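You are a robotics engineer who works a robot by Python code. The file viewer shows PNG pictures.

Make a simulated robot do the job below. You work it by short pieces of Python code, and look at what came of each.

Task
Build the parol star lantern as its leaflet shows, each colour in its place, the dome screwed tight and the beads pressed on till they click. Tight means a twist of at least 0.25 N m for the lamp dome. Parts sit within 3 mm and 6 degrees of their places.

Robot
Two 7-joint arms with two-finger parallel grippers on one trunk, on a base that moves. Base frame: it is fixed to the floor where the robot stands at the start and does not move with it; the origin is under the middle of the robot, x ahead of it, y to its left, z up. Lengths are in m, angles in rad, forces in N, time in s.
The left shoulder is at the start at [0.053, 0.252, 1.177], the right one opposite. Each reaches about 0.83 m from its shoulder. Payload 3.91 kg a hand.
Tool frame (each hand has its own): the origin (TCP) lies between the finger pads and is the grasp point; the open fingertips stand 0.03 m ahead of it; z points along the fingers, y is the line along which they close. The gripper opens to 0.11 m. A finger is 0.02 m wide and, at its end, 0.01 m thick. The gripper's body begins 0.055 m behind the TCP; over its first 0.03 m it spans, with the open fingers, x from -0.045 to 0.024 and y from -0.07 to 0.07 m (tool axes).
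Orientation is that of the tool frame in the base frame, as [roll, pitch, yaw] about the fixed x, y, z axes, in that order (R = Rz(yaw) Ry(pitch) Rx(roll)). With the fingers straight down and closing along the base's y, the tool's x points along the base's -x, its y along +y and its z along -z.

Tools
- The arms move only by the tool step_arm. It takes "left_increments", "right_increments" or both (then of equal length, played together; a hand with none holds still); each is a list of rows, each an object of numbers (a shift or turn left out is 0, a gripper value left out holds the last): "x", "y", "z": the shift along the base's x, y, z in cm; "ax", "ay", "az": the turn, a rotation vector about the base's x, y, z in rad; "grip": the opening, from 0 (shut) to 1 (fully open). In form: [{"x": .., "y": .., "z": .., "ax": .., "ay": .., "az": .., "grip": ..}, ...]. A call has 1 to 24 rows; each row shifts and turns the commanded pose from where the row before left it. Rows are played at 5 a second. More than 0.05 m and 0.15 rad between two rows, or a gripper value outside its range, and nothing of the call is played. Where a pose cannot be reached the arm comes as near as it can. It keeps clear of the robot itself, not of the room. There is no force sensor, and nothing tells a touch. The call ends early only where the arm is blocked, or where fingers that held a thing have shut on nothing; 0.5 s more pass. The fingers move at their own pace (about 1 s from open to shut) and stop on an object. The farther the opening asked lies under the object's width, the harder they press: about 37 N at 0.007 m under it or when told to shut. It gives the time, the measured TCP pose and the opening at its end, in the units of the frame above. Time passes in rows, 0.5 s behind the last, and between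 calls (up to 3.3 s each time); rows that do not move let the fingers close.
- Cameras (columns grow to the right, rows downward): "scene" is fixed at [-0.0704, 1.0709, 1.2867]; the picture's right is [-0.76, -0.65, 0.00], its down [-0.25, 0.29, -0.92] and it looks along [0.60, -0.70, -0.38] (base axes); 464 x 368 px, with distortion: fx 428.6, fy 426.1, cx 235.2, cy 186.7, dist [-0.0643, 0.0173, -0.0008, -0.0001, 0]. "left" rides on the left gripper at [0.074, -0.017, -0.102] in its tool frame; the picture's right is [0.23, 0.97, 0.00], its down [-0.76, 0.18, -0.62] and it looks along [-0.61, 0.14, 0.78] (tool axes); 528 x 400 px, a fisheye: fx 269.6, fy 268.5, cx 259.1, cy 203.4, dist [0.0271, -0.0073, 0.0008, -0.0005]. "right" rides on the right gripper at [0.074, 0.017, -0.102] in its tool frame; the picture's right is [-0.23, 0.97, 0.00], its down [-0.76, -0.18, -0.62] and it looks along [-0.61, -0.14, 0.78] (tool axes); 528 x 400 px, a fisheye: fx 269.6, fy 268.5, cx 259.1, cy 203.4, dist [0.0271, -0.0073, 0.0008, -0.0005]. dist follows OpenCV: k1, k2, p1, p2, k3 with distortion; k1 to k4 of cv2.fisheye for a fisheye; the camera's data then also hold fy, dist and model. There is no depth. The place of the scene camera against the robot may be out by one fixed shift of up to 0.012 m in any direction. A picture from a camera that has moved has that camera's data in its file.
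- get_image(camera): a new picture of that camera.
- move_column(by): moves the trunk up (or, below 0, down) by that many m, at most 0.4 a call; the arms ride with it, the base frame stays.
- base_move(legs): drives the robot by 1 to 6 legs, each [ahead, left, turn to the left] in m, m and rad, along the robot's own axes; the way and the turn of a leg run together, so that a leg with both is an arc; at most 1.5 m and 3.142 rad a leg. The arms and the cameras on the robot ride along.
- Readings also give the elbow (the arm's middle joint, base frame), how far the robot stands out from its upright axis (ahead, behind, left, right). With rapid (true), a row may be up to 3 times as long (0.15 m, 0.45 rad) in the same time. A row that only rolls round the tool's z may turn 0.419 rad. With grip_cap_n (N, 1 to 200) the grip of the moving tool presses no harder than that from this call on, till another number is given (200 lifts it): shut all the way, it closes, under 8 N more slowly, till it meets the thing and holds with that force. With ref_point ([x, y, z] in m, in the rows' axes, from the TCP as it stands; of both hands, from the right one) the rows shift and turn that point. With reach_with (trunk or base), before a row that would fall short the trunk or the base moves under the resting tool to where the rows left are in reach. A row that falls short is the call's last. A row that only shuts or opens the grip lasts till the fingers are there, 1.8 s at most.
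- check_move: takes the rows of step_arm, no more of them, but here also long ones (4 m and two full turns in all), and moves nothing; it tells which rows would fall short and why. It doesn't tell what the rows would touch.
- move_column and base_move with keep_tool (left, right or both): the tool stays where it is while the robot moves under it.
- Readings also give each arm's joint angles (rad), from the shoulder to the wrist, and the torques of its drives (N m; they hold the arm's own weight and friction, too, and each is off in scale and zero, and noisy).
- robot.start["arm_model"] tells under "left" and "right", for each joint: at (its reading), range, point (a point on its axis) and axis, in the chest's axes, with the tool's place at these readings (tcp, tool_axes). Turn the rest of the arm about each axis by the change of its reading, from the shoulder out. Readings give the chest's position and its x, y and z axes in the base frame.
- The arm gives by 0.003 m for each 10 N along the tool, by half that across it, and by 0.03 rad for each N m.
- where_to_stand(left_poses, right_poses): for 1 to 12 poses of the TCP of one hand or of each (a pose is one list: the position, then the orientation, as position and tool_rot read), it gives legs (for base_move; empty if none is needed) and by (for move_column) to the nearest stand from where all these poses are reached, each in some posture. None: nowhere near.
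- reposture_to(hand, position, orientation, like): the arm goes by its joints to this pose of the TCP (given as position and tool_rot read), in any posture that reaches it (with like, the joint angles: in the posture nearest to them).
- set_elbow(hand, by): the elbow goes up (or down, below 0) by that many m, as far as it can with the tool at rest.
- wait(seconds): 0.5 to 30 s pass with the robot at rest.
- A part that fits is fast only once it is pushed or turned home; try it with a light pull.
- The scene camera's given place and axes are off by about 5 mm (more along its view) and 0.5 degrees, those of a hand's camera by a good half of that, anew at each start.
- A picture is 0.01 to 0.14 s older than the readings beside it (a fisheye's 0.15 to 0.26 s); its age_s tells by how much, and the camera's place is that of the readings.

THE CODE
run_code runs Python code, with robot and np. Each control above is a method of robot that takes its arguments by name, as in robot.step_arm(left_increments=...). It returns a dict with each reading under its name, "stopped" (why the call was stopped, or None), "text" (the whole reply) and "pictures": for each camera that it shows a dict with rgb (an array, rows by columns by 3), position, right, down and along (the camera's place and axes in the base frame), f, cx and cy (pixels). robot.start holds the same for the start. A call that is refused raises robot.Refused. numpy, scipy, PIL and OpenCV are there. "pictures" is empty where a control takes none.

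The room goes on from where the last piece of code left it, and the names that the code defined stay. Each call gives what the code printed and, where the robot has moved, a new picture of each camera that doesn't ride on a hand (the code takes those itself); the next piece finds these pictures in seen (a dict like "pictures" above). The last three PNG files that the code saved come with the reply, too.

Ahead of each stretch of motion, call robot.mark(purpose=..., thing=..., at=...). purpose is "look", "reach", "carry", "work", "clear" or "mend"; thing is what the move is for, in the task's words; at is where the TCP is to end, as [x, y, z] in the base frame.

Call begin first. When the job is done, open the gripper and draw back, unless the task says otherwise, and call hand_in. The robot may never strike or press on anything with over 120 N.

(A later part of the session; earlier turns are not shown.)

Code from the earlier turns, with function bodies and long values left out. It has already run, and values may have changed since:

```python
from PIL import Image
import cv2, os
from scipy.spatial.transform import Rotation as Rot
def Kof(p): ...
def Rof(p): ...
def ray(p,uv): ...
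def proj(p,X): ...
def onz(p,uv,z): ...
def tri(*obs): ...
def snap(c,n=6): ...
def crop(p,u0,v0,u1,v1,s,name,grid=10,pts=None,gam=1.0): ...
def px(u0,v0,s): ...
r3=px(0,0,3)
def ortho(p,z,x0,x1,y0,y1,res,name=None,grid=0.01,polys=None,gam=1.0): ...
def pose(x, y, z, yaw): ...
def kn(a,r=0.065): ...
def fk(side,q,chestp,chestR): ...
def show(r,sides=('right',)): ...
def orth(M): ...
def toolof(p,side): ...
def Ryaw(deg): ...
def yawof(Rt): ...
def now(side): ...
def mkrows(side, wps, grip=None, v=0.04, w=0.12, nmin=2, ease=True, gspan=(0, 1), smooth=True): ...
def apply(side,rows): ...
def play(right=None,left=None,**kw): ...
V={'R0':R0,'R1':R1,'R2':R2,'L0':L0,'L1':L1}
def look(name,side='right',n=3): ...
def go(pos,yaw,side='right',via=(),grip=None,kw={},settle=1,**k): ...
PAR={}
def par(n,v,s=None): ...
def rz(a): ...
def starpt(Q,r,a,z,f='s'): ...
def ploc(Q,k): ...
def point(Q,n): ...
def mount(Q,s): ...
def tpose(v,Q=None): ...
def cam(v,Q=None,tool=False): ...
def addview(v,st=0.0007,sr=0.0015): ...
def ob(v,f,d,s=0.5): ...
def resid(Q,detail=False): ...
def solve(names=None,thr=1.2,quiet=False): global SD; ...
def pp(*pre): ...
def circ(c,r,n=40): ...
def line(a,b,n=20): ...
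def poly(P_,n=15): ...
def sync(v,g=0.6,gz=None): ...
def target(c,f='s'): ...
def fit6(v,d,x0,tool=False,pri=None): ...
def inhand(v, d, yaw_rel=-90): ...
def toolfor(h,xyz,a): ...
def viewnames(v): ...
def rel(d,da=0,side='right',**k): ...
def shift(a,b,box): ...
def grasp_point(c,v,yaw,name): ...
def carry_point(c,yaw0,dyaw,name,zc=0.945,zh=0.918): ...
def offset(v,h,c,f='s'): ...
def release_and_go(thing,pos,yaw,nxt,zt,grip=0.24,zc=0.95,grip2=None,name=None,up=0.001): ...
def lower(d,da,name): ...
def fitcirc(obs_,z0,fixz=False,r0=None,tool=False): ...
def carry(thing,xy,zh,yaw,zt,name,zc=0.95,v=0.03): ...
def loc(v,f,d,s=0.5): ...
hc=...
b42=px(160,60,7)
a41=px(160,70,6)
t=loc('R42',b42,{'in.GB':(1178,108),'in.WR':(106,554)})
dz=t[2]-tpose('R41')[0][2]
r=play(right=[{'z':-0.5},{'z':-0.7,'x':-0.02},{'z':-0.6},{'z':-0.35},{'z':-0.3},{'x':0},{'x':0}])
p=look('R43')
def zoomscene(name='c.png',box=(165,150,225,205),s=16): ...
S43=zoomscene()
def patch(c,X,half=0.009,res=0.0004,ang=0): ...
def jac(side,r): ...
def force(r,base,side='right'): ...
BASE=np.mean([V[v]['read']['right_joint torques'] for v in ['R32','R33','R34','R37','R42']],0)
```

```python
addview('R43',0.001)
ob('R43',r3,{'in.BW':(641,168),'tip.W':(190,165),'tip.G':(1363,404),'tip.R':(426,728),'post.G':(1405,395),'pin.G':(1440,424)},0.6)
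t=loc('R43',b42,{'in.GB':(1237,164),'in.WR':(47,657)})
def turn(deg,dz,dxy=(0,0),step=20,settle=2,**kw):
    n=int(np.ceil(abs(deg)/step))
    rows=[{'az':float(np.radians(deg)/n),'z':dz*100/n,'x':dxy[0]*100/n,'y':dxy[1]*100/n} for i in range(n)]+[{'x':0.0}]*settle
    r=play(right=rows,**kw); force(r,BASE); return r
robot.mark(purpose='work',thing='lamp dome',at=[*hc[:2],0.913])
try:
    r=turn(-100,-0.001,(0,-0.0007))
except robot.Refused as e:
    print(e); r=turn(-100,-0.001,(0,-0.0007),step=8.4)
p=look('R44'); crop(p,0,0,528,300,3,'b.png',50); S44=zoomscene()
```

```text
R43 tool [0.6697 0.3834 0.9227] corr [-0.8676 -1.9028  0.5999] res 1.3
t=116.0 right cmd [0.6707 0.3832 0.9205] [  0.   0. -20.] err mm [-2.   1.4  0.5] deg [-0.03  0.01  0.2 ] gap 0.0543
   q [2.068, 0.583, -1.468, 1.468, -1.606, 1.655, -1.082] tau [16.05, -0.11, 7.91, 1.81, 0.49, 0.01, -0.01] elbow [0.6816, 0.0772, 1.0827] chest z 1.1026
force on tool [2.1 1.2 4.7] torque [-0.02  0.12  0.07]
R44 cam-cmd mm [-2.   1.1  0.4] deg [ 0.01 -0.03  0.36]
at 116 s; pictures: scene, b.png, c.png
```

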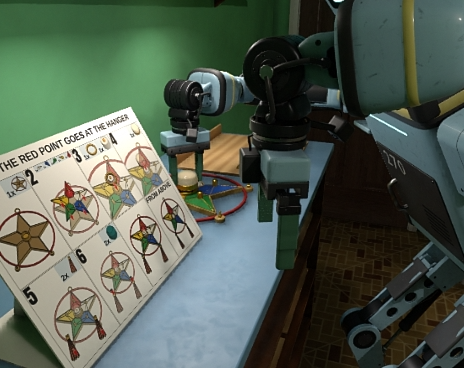

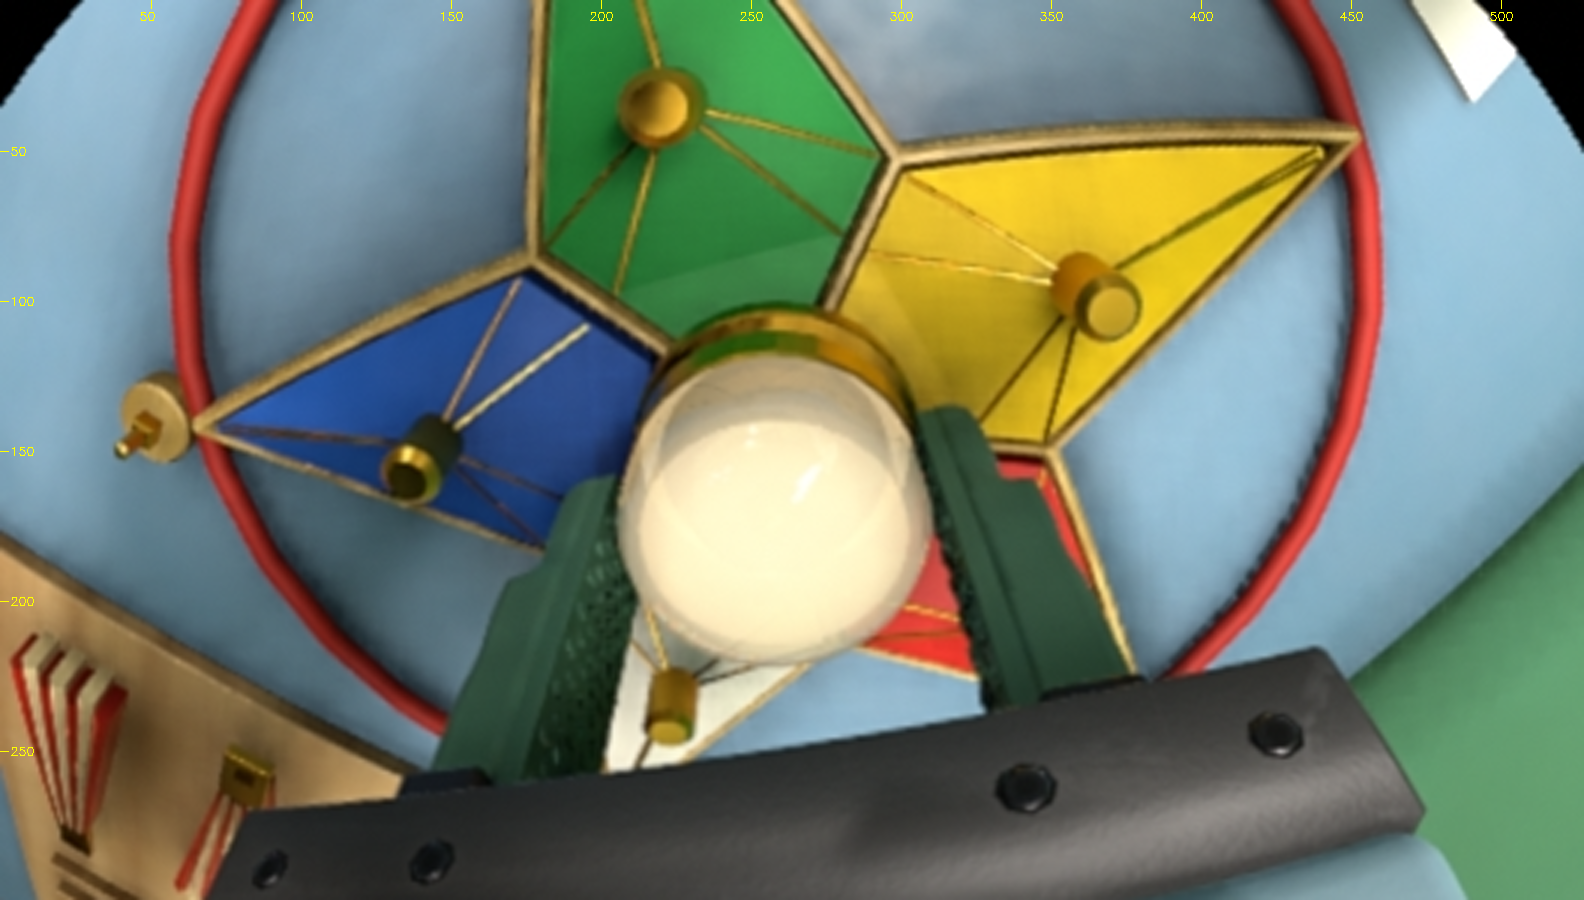

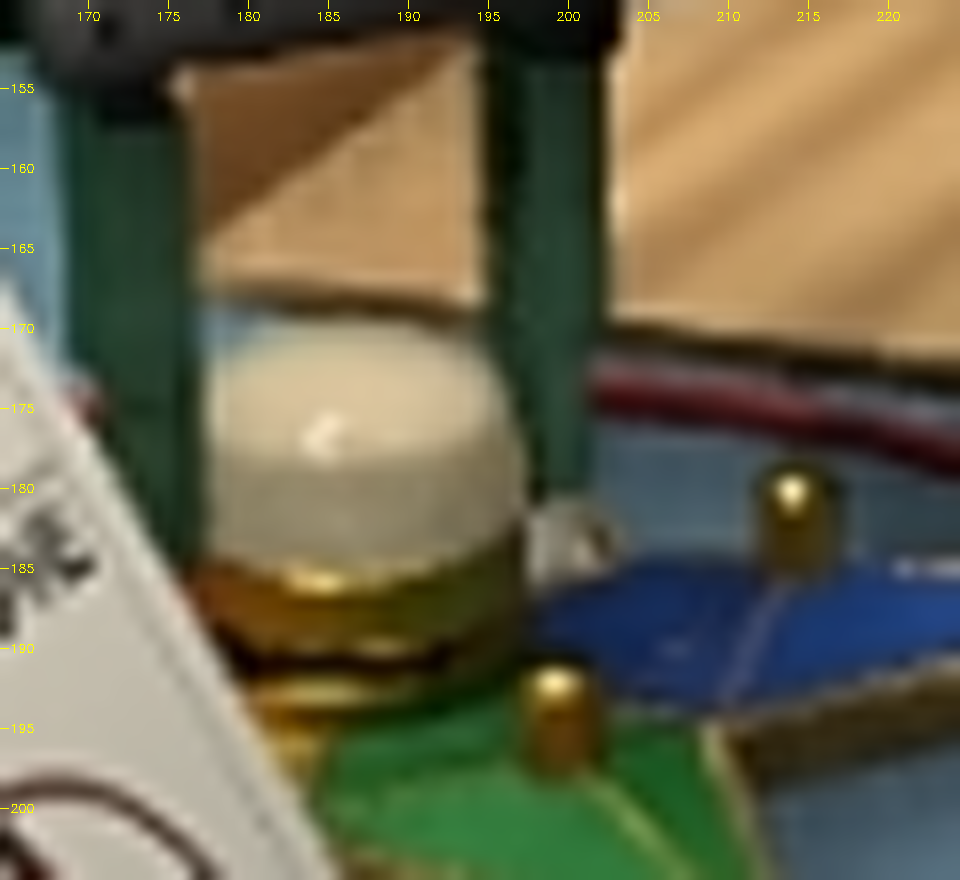

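```python
def framecheck():
    S=snap('scene',4); s=shift(S43,S,(205,203,240,226)); print('post G shift in scene px',s.round(2)); return S,np.abs(s).max()
for i in range(2):
    r=turn(-112,-0.0013,step=19); S,m=framecheck(); look(f'R45_{i}')
    if m>0.5 or r['right_joint torques'][6]>0.12: break
crop(V[f'R45_{i}'],0,0,528,300,3,'b.png',50); S45=zoomscene()
```

```text
t=117.7 right cmd [0.6707 0.3832 0.9192] [   0.    0. -132.] err mm [-1.2  0.8  1.3] deg [-0.02 -0.03  0.36] gap 0.0543
   q [2.066, 0.583, -1.468, 1.466, -1.609, 1.651, 0.867] tau [16.21, -0.12, 7.81, 2.11, 0.58, -0.04, -0.01] elbow [0.6816, 0.0772, 1.0827] chest z 1.1026
force on tool [2.8 1.1 4.6] torque [-0.04  0.15  0.06]
post G shift in scene px [-0.01 -0.06]
R45_0 cam-cmd mm [-1.5  2.   1.8] deg [ 0.09 -0.1   0.42]
t=119.4 right cmd [0.6707 0.3832 0.9179] [  0.   0. 116.] err mm [-1.3  1.1  1.2] deg [-0.04 -0.06  0.17] gap 0.0543
   q [2.049, 0.583, -1.442, 1.468, -1.627, 1.669, 2.826] tau [16.47, -0.85, 8.22, 2.02, 0.67, -0.27, -0.07] elbow [0.6841, 0.0781, 1.0832] chest z 1.1024
force on tool [ 3.  -0.1  4.1] torque [-0.02  0.09  0.01]
post G shift in scene px [ 0.01 -0.04]
R45_1 cam-cmd mm [-0.5  1.2  1.5] deg [-0.04 -0.08  0.3 ]
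at 119 s; pictures: scene, b.png, c.png
```

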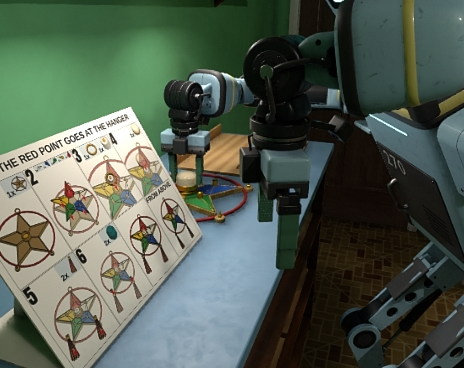

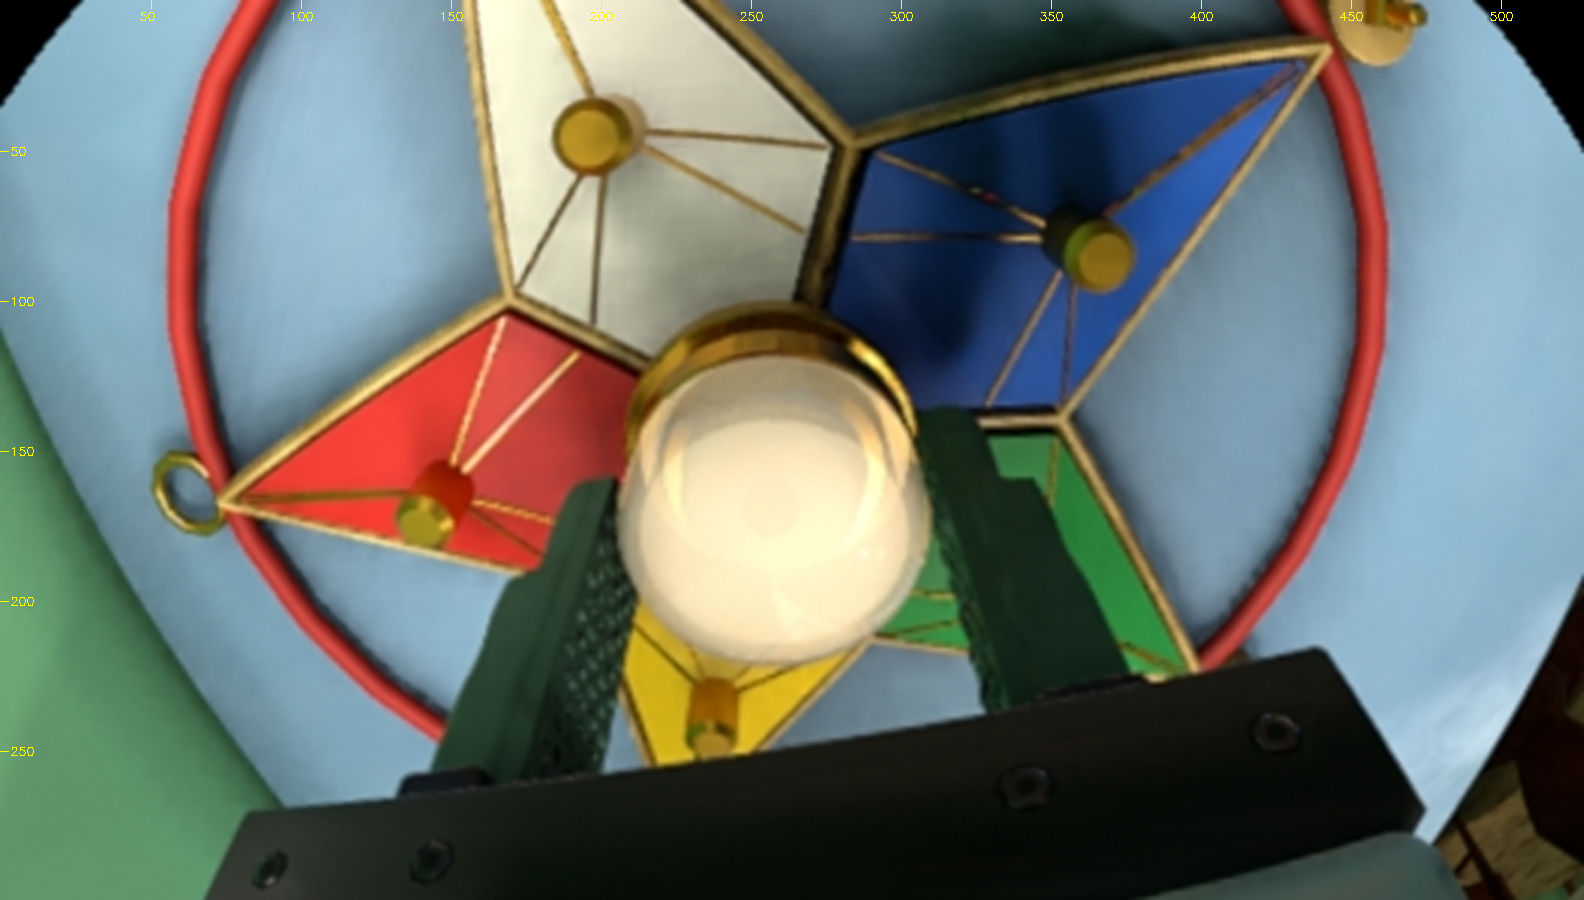

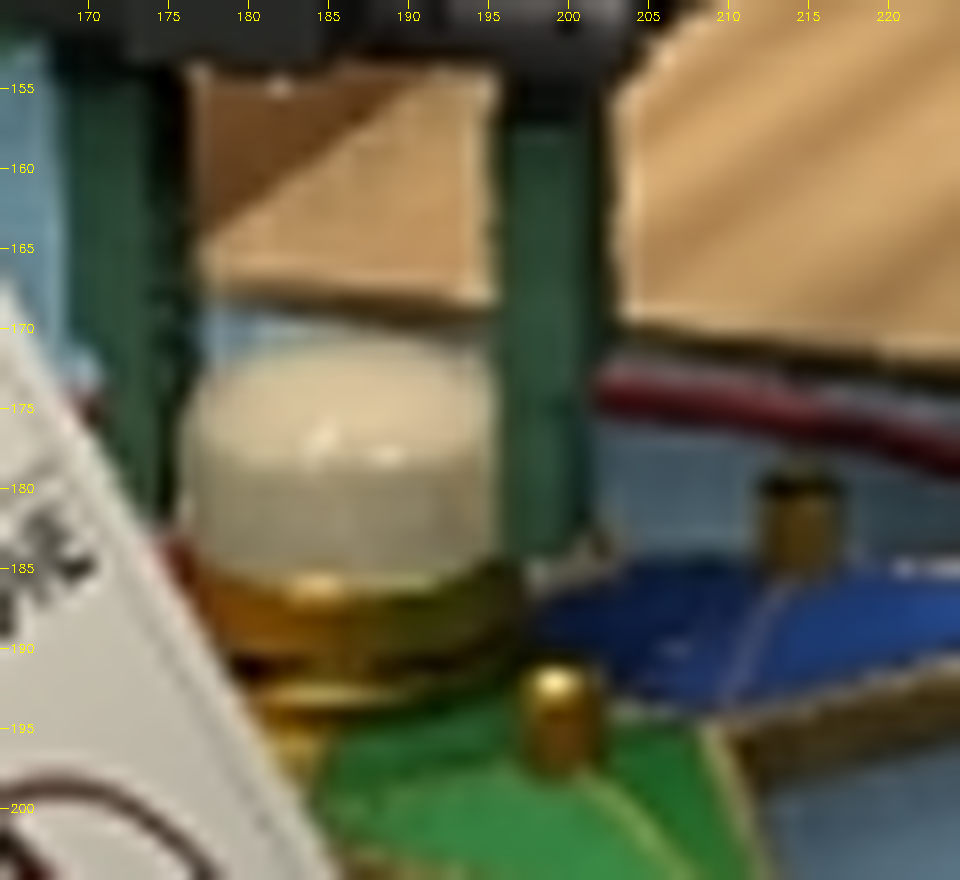

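```python
def rewind(deg,cap=15):
    n=int(np.ceil(deg/23.5))
    rows=[{'z':0.25,'x':0.04,'grip':0.61},{'x':0.0}]+[{'az':float(np.radians(deg)/n)} for i in range(n)]+[{'x':0.0},{'grip':0.0}]
    r=play(right=rows,grip_cap_n=cap); force(r,BASE); return r
r=rewind(324); look('R46')
def turn(deg,dz,pre=0.0,dxy=(0,0),step=20,settle=2,**kw):
    n=int(np.ceil(abs(deg)/step))
    rows=([{'z':pre*100}] if pre else [])+[{'az':float(np.radians(deg)/n),'z':dz*100/n,'x':dxy[0]*100/n,'y':dxy[1]*100/n} for i in range(n)]+[{'x':0.0}]*settle
    r=play(right=rows,**kw); force(r,BASE); return r
for i in range(3):
    r=turn(-108,-0.0012,pre=-0.002 if i==0 else 0,step=18.5); S,m=framecheck(); look(f'R47_{i}')
    if m>0.5 or r['right_joint torques'][6]>0.12 or r['stopped']: break
crop(V[f'R47_{i}'],0,0,528,300,3,'b.png',50); S47=zoomscene()
```

```text
t=124.4 right cmd [0.6711 0.3832 0.9204] [ 0.  0. 80.] err mm [-2.9  1.2 -1.6] deg [-0.15 -0.18  0.13] gap 0.054
   q [2.082, 0.583, -1.494, 1.466, -1.595, 1.639, -2.826] tau [18.68, 0.44, 9.31, 1.13, 0.25, -0.22, -0.09] elbow [0.6794, 0.0743, 1.0886] chest z 1.1028
force on tool [ 0.2 -0.1  0.5] torque [-0.03  0.01 -0.01]
R46 cam-cmd mm [-2.1  1.3  0.1] deg [-0.18 -0.17  0.15]
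t=126.3 right cmd [0.6711 0.3832 0.9172] [  0.   0. -28.] err mm [-1.5  1.1  0.8] deg [-0.05  0.09  0.35] gap 0.054
   q [2.065, 0.583, -1.473, 1.463, -1.606, 1.648, -0.949] tau [16.06, 0.71, 7.45, 0.4, 0.09, 0.12, -0.09] elbow [0.6804, 0.0763, 1.0865] chest z 1.1044
force on tool [-1.2  1.2  5.4] torque [ 0.02 -0.03 -0.01]
post G shift in scene px [-0.   -0.05]
R47_0 cam-cmd mm [-1.2  0.8  1.2] deg [-0.04  0.12  0.37]
t=128.0 right cmd [0.6711 0.3832 0.916 ] [   0.    0. -136.] err mm [-1.4  1.4  0.6] deg [ 0.15 -0.02 -0.05] gap 0.054
   q [2.051, 0.583, -1.45, 1.466, -1.621, 1.656, 0.944] tau [16.03, -0.34, 8.1, 1.22, 0.2, -0.46, -0.02] elbow [0.6833, 0.0782, 1.0828] chest z 1.1015
force on tool [ 0.7 -1.5  5.5] torque [-0.02  0.08  0.06]
post G shift in scene px [ 0.01 -0.06]
R47_1 cam-cmd mm [-0.5  1.4  2.1] deg [ 0.18  0.07 -0.07]
t=129.7 right cmd [0.6711 0.3832 0.9148] [  0.   0. 116.] err mm [-2.8  0.9  3.4] deg [-0.04 -0.31  0.12] gap 0.054
   q [2.042, 0.581, -1.438, 1.47, -1.632, 1.667, 2.827] tau [15.37, -0.46, 7.8, 1.38, 0.56, 0.01, -0.04] elbow [0.6818, 0.0773, 1.0771] chest z 1.1011
force on tool [1.9 1.  5.5] torque [0.01 0.03 0.04]
post G shift in scene px [ 0.02 -0.04]
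R47_2 cam-cmd mm [-1.6  1.9  2.8] deg [-0.04 -0.18  0.14]
at 130 s; pictures: scene, b.png, c.png
```

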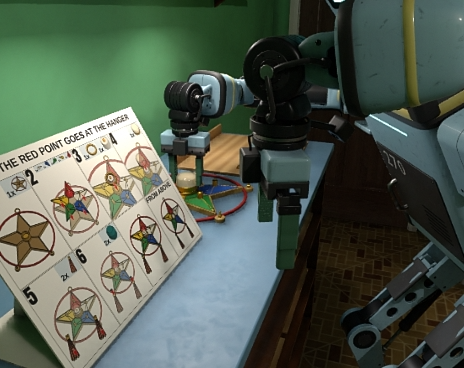

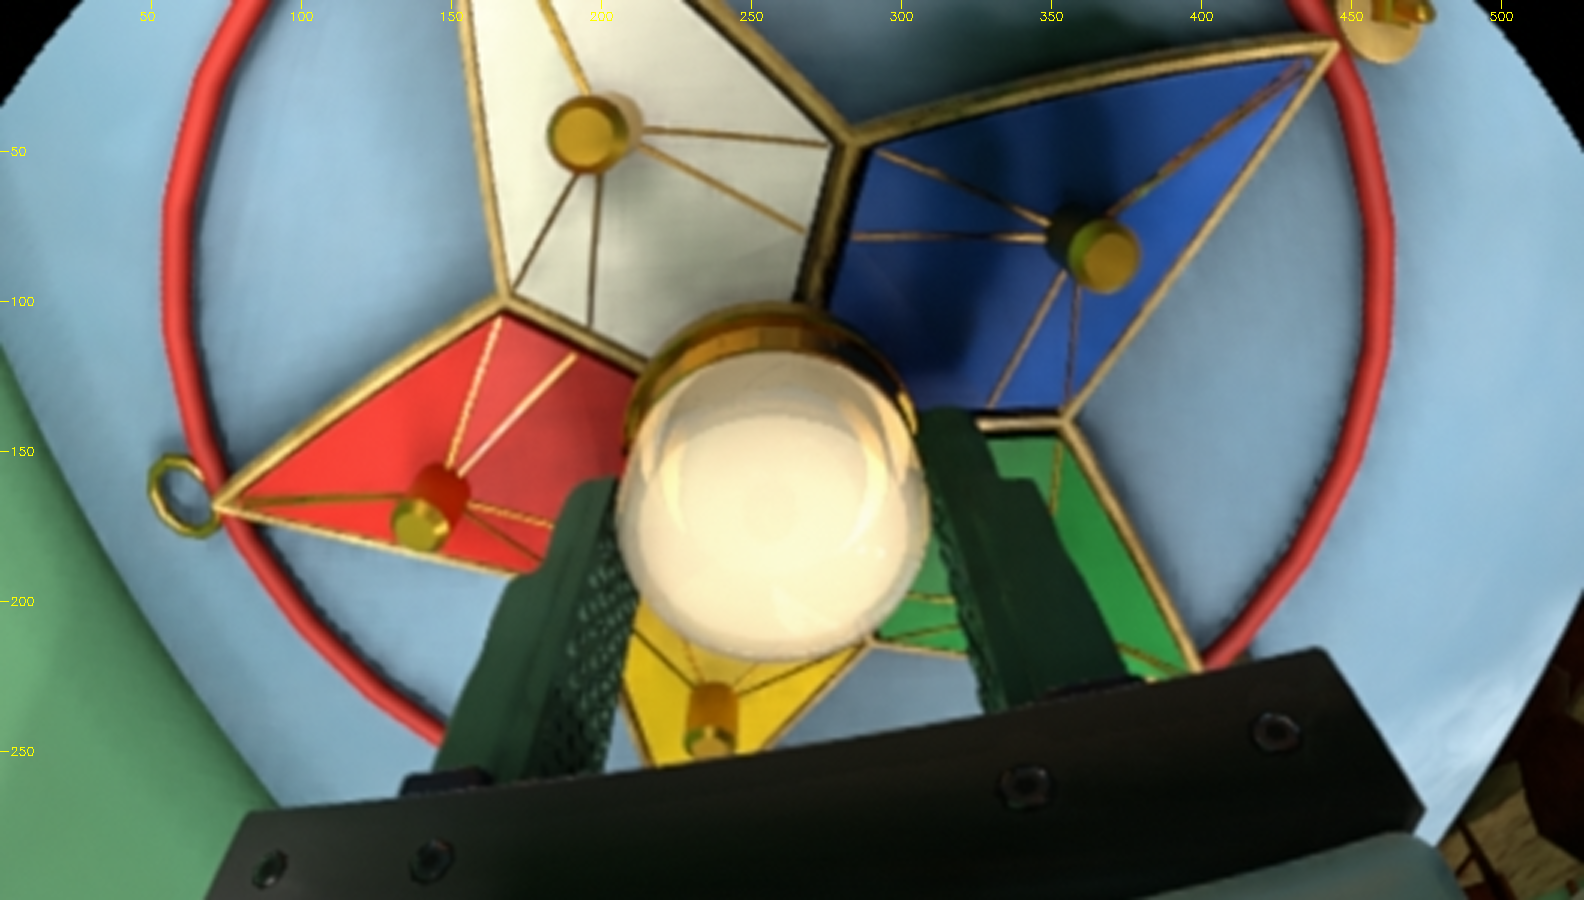

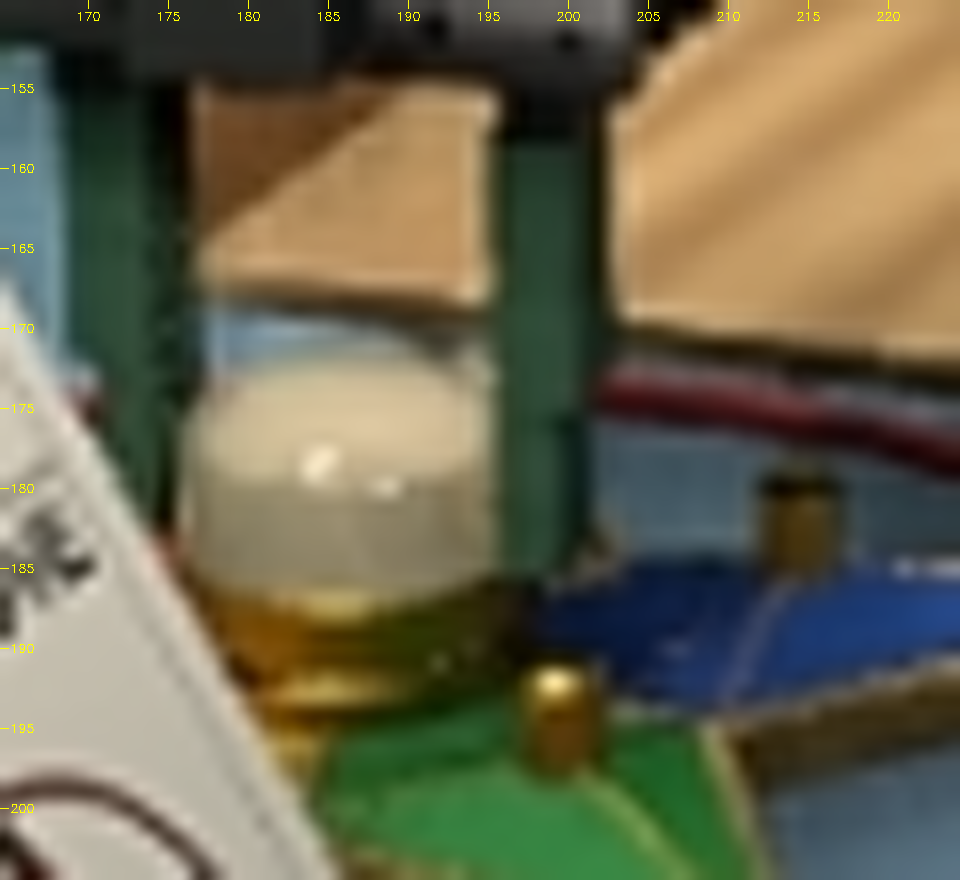

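```python
r=rewind(324); look('R48'); tot=0
for i in range(8):
    r=turn(-40,-0.0004,pre=-0.0025 if i==0 else 0,step=14,settle=1); tot+=40; S,m=framecheck()
    if m>0.4 or r['right_joint torques'][6]>0.10 or r['stopped']: break
print(tot); p=look('R49'); crop(p,0,0,528,300,3,'b.png',50); S49=zoomscene()
```

```text
t=134.6 right cmd [0.6715 0.3832 0.9173] [ 0.  0. 80.] err mm [-3.2  0.9  0.6] deg [ 0.14 -0.18 -0.04] gap 0.0541
   q [2.072, 0.585, -1.491, 1.47, -1.602, 1.632, -2.826] tau [18.74, 0.09, 9.3, 0.83, 0.23, -0.12, -0.12] elbow [0.6817, 0.0779, 1.0857] chest z 1.1034
force on tool [-0.2  0.1  0.4] torque [ 0.01 -0.02 -0.04]
R48 cam-cmd mm [-0.8  2.1 -0. ] deg [ 0.04 -0.24  0.17]
t=135.8 right cmd [0.6715 0.3832 0.9144] [ 0.  0. 40.] err mm [-1.4  1.8  2.3] deg [-0.2  -0.17  0.14] gap 0.0542
   q [2.059, 0.583, -1.473, 1.466, -1.614, 1.644, -2.131] tau [16.35, -0.39, 8.33, 0.91, 0.29, -0.12, -0.07] elbow [0.6821, 0.0732, 1.0828] chest z 1.1034
force on tool [0.4 0.  4.2] torque [0.03 0.01 0.01]
post G shift in scene px [-0.08 -0.1 ]
t=136.7 right cmd [0.6715 0.3832 0.914 ] [-0.  0. -0.] err mm [-1.4  1.8  2.4] deg [-0.21 -0.12  0.43] gap 0.0542
   q [2.07, 0.583, -1.484, 1.464, -1.606, 1.641, -1.438] tau [16.74, -0.25, 8.55, 0.84, 0.21, -0.21, 0.07] elbow [0.6809, 0.0794, 1.0862] chest z 1.1031
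force on tool [ 0.2 -0.4  3.7] torque [0.02 0.03 0.15]
post G shift in scene px [-0.07 -0.05]
t=137.7 right cmd [0.6715 0.3832 0.9136] [  0.   0. -40.] err mm [-2.8  1.7  0.8] deg [ 0.03 -0.02  0.89] gap 0.0543
   q [2.056, 0.583, -1.466, 1.468, -1.616, 1.648, -0.745] tau [17.46, 0.56, 8.58, 0.4, 0.39, 0.3, 0.39] elbow [0.6828, 0.0779, 1.0835] chest z 1.103
force on tool [0.5 2.3 1.9] torque [ 0.04 -0.03  0.47]
post G shift in scene px [-0.49  0.12]
120
R49 cam-cmd mm [-1.7  1.3  2.4] deg [-0.02  0.05  1.  ]
at 138 s; pictures: scene, b.png, c.png
```

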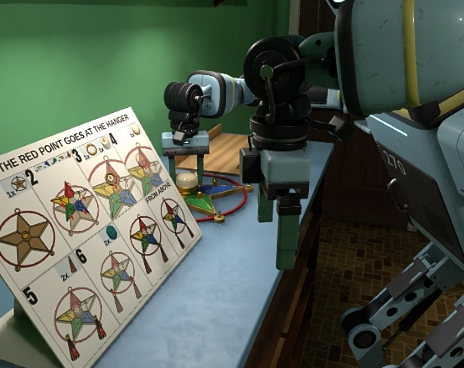

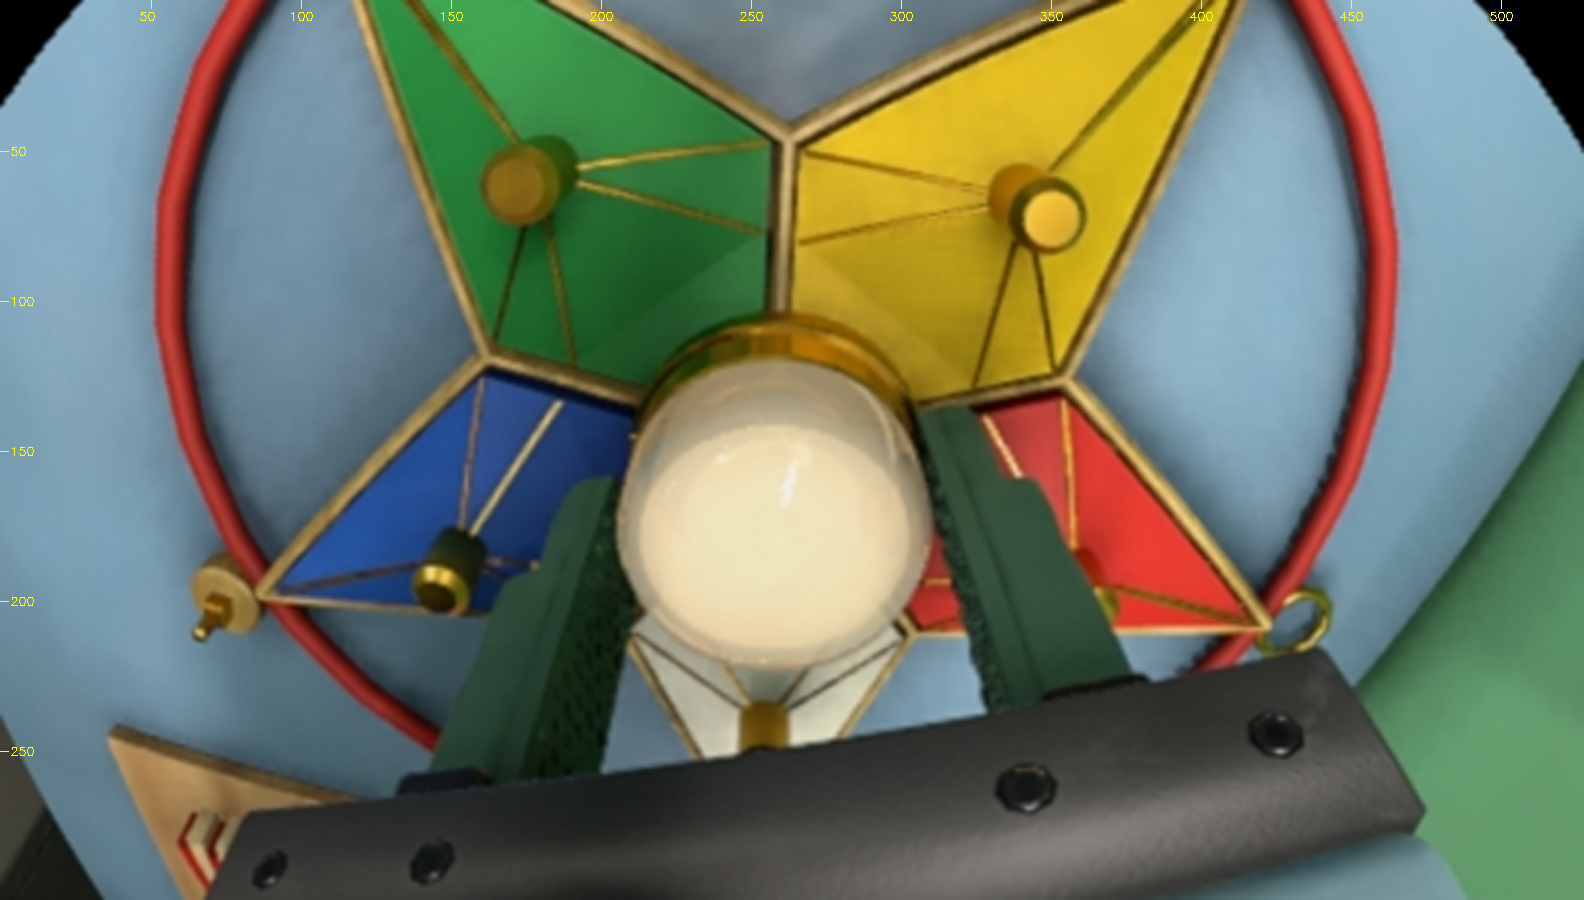

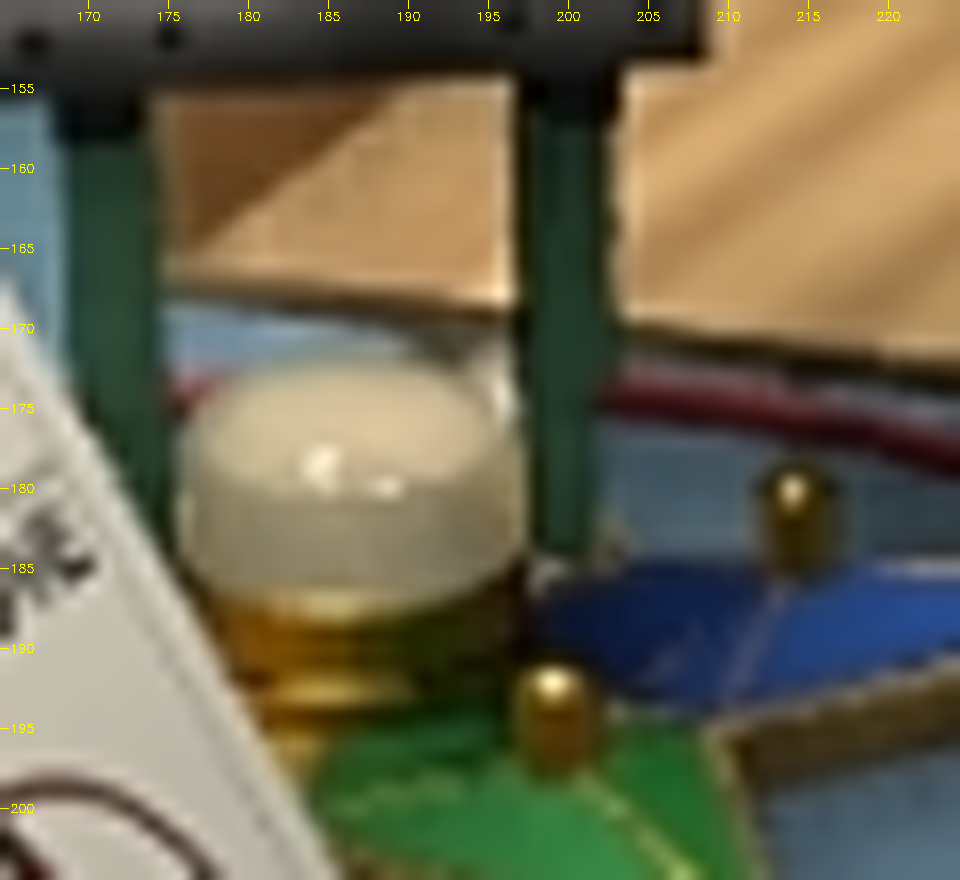

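```python
# leaflet plane: front-right corner, along the counter, leaning back
c=cam('L0'); A=np.array([0.4976,0.506,0.853]); ex=np.array([np.sin(np.radians(19.9)),-np.cos(np.radians(19.9)),0]); nn=np.array([np.cos(np.radians(19.9)),np.sin(np.radians(19.9)),0])
def leaf(c,lean,u0,u1,v0,v1,res):
    ey=nn*np.cos(lean)+[0,0,np.sin(lean)]
    Vv,Uu=np.meshgrid(np.arange(v1,v0,-res),np.arange(u0,u1,res),indexing='ij'); uv=proj(c,A+Uu[...,None]*ex+Vv[...,None]*ey).astype(np.float32)
    return cv2.remap(c['rgb'],uv[...,0],uv[...,1],cv2.INTER_LANCZOS4)
Image.fromarray(leaf(c,np.radians(60),-0.2,0.01,0,0.15,0.00014)).save('a.png')
ims=[]
for v in ['R3','R17','R25','R13b']:
    addview(v); ims.append(ortho(cam(v),0.876,0.655,0.765,0.03,0.19,0.0002,None,0.01))
Image.fromarray(np.vstack([np.hstack(ims[:2]),np.hstack(ims[2:])])).save('b.png')
ims=[]
for v,k in [('R3','B'),('R15','B'),('R37','B'),('R44','B'),('R19','G'),('R32','G'),('R43','G'),('R20','G')]:
    addview(v); q=point(PAR,'post.'+k); ims.append(ortho(cam(v),0.8645,q[0]-.019,q[0]+.019,q[1]-.019,q[1]+.019,0.0001,None,0)[:378,:378])
Image.fromarray(np.vstack([np.hstack(ims[:4]),np.hstack(ims[4:])])).save('c.png')
```

```text
at 138 s; pictures: a.png, b.png, c.png
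```

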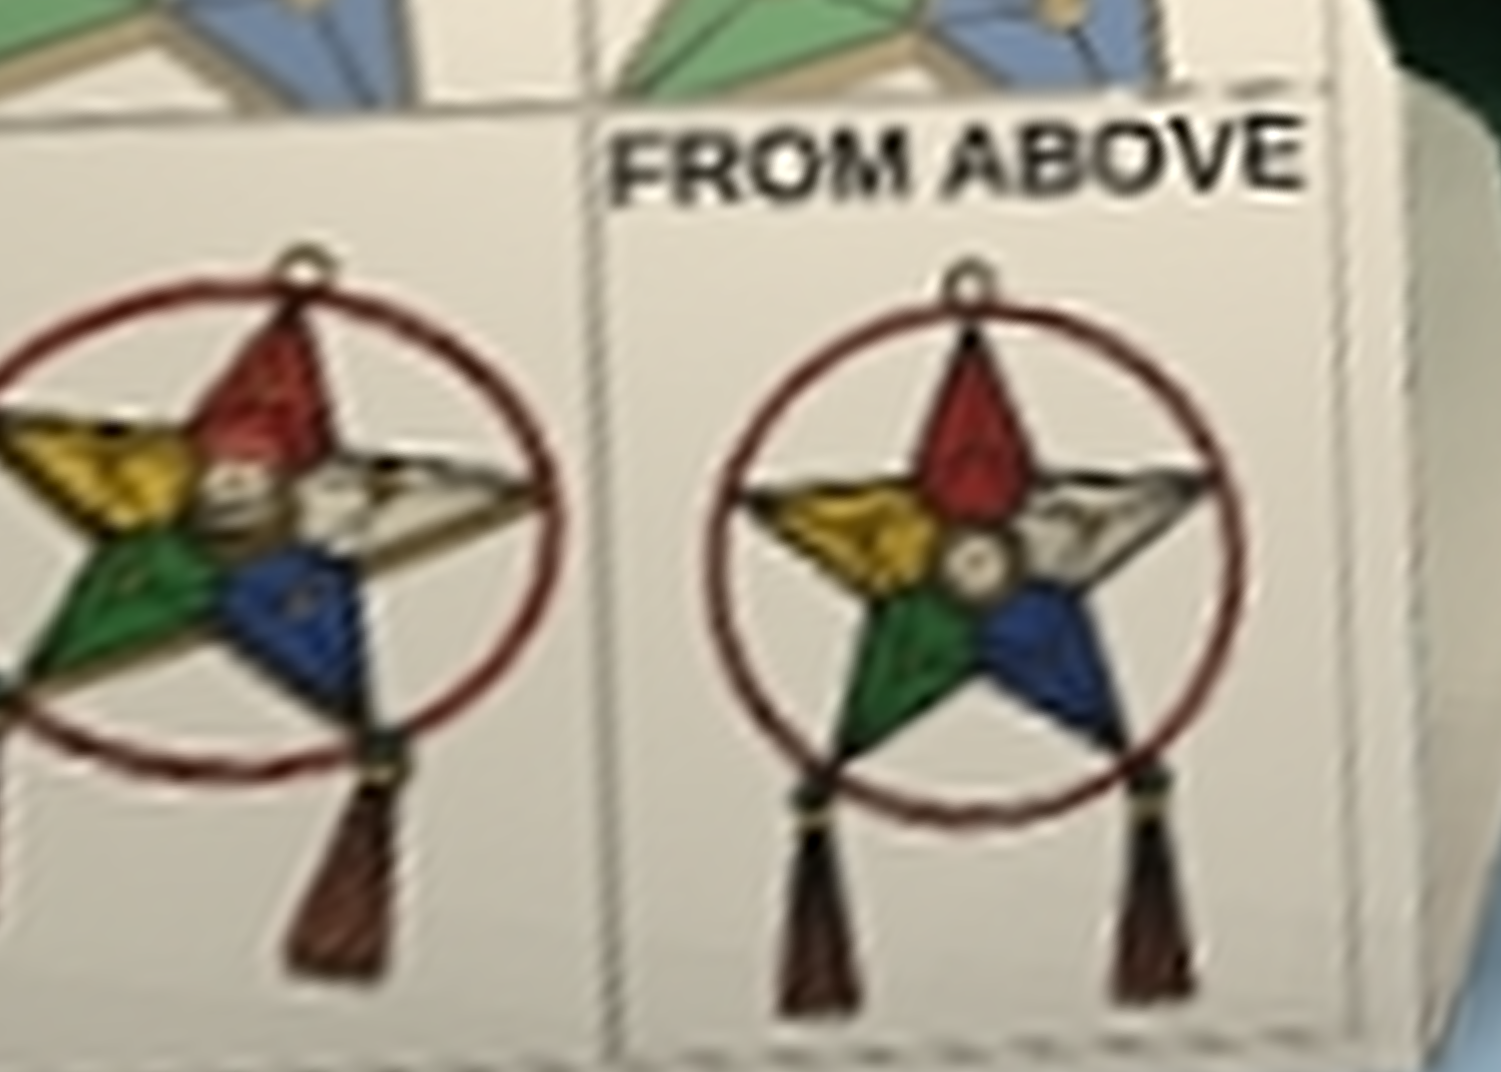

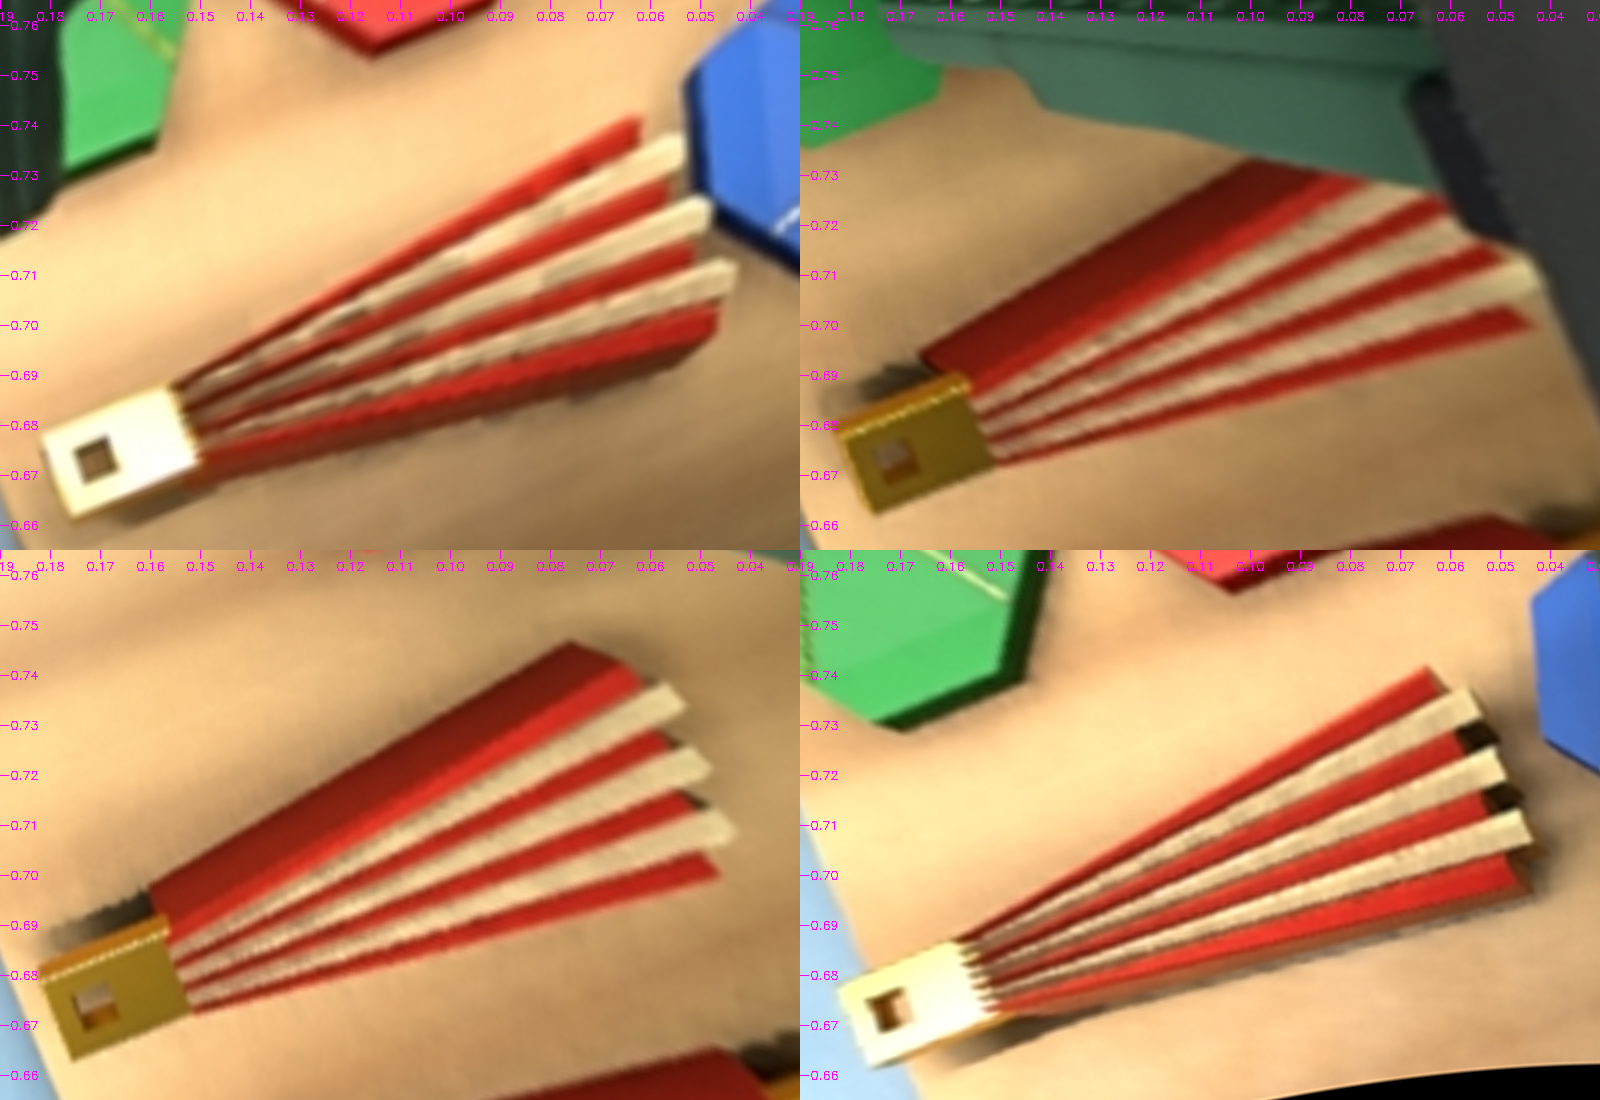

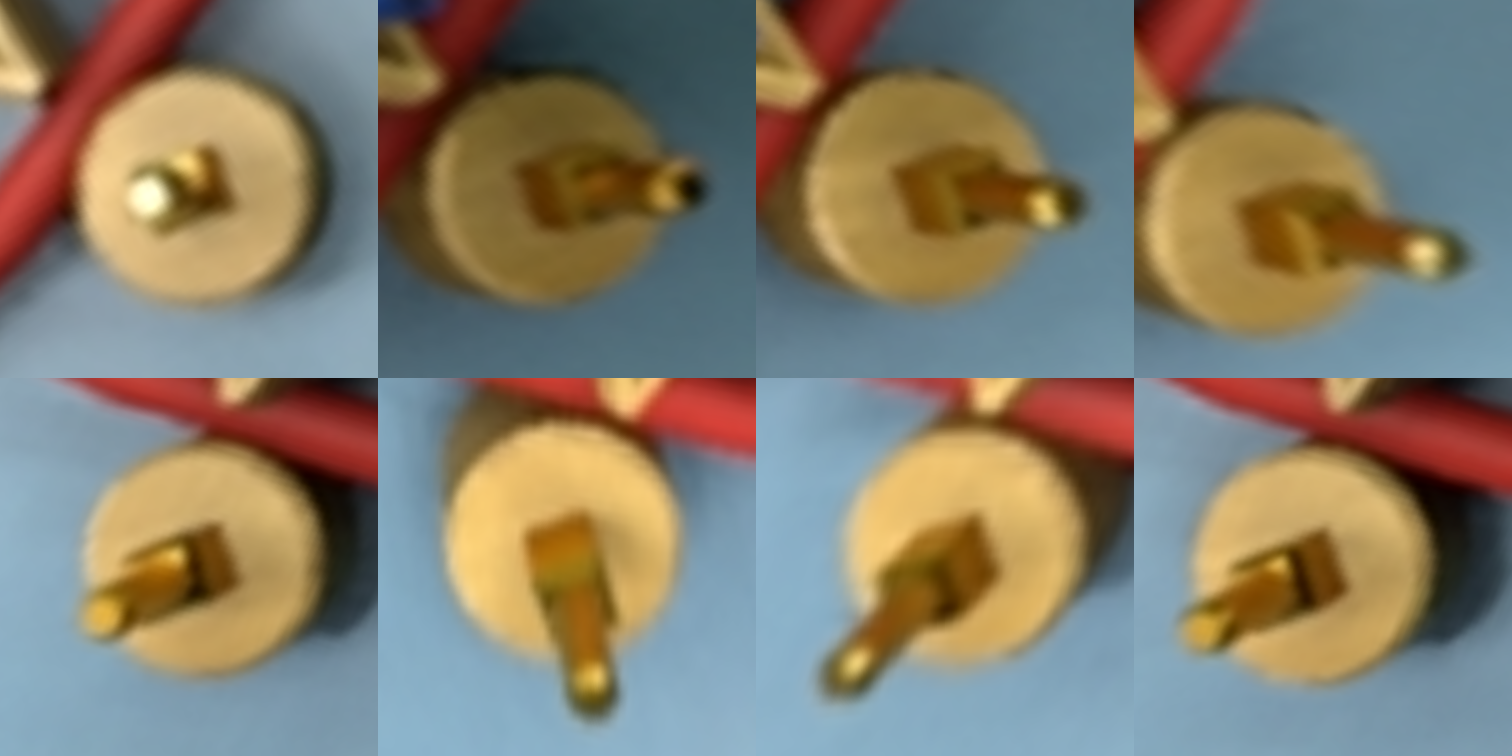

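```python
def dirv(a): return np.array([np.cos(np.radians(a)),np.sin(np.radians(a))])
hA=np.array([0.6733,0.171]); aA=-68.1; GD=0.060
g=hA+GD*dirv(aA)
p=release_and_go('lamp dome',(*g,0.925),aA,'tassel',0.894,name='R50',grip=0.62,grip2=0.42,up=0.002,zc=0.972); crop(p,0,0,528,300,3,'a.png',50); crop(p,190,10,330,240,6,'b.png')
S50=zoomscene('c.png',(165,150,265,230),12)
```

```text
t=138.6 right cmd [0.6715 0.3832 0.9156] [  0.   0. -40.] err mm [-2.9  0.7 -0.8] deg [-0.22 -0.12  0.09] gap 0.068
   q [2.056, 0.583, -1.464, 1.468, -1.614, 1.651, -0.731] tau [18.69, 0.48, 9.25, 1.11, 0.22, -0.16, -0.09] elbow [0.6818, 0.0766, 1.085] chest z 1.103
t=141.5 right cmd [0.6957 0.1153 0.925 ] [  0.    0.  -68.1] err mm [-1.7  2.4 -1.2] deg [ 0.03 -0.08  0.17] gap 0.0451
   q [2.009, 1.403, -1.396, 2.14, -1.539, 1.649, -0.389] tau [9.34, 1.14, 8.84, 0.44, 0.25, -0.17, -0.08] elbow [0.6623, -0.1893, 1.0911] chest z 1.1029
R50 cam-cmd mm [0.1 2.  0.8] deg [ 0.02 -0.    0.35]
at 142 s; pictures: scene, a.png, b.png, c.png
```

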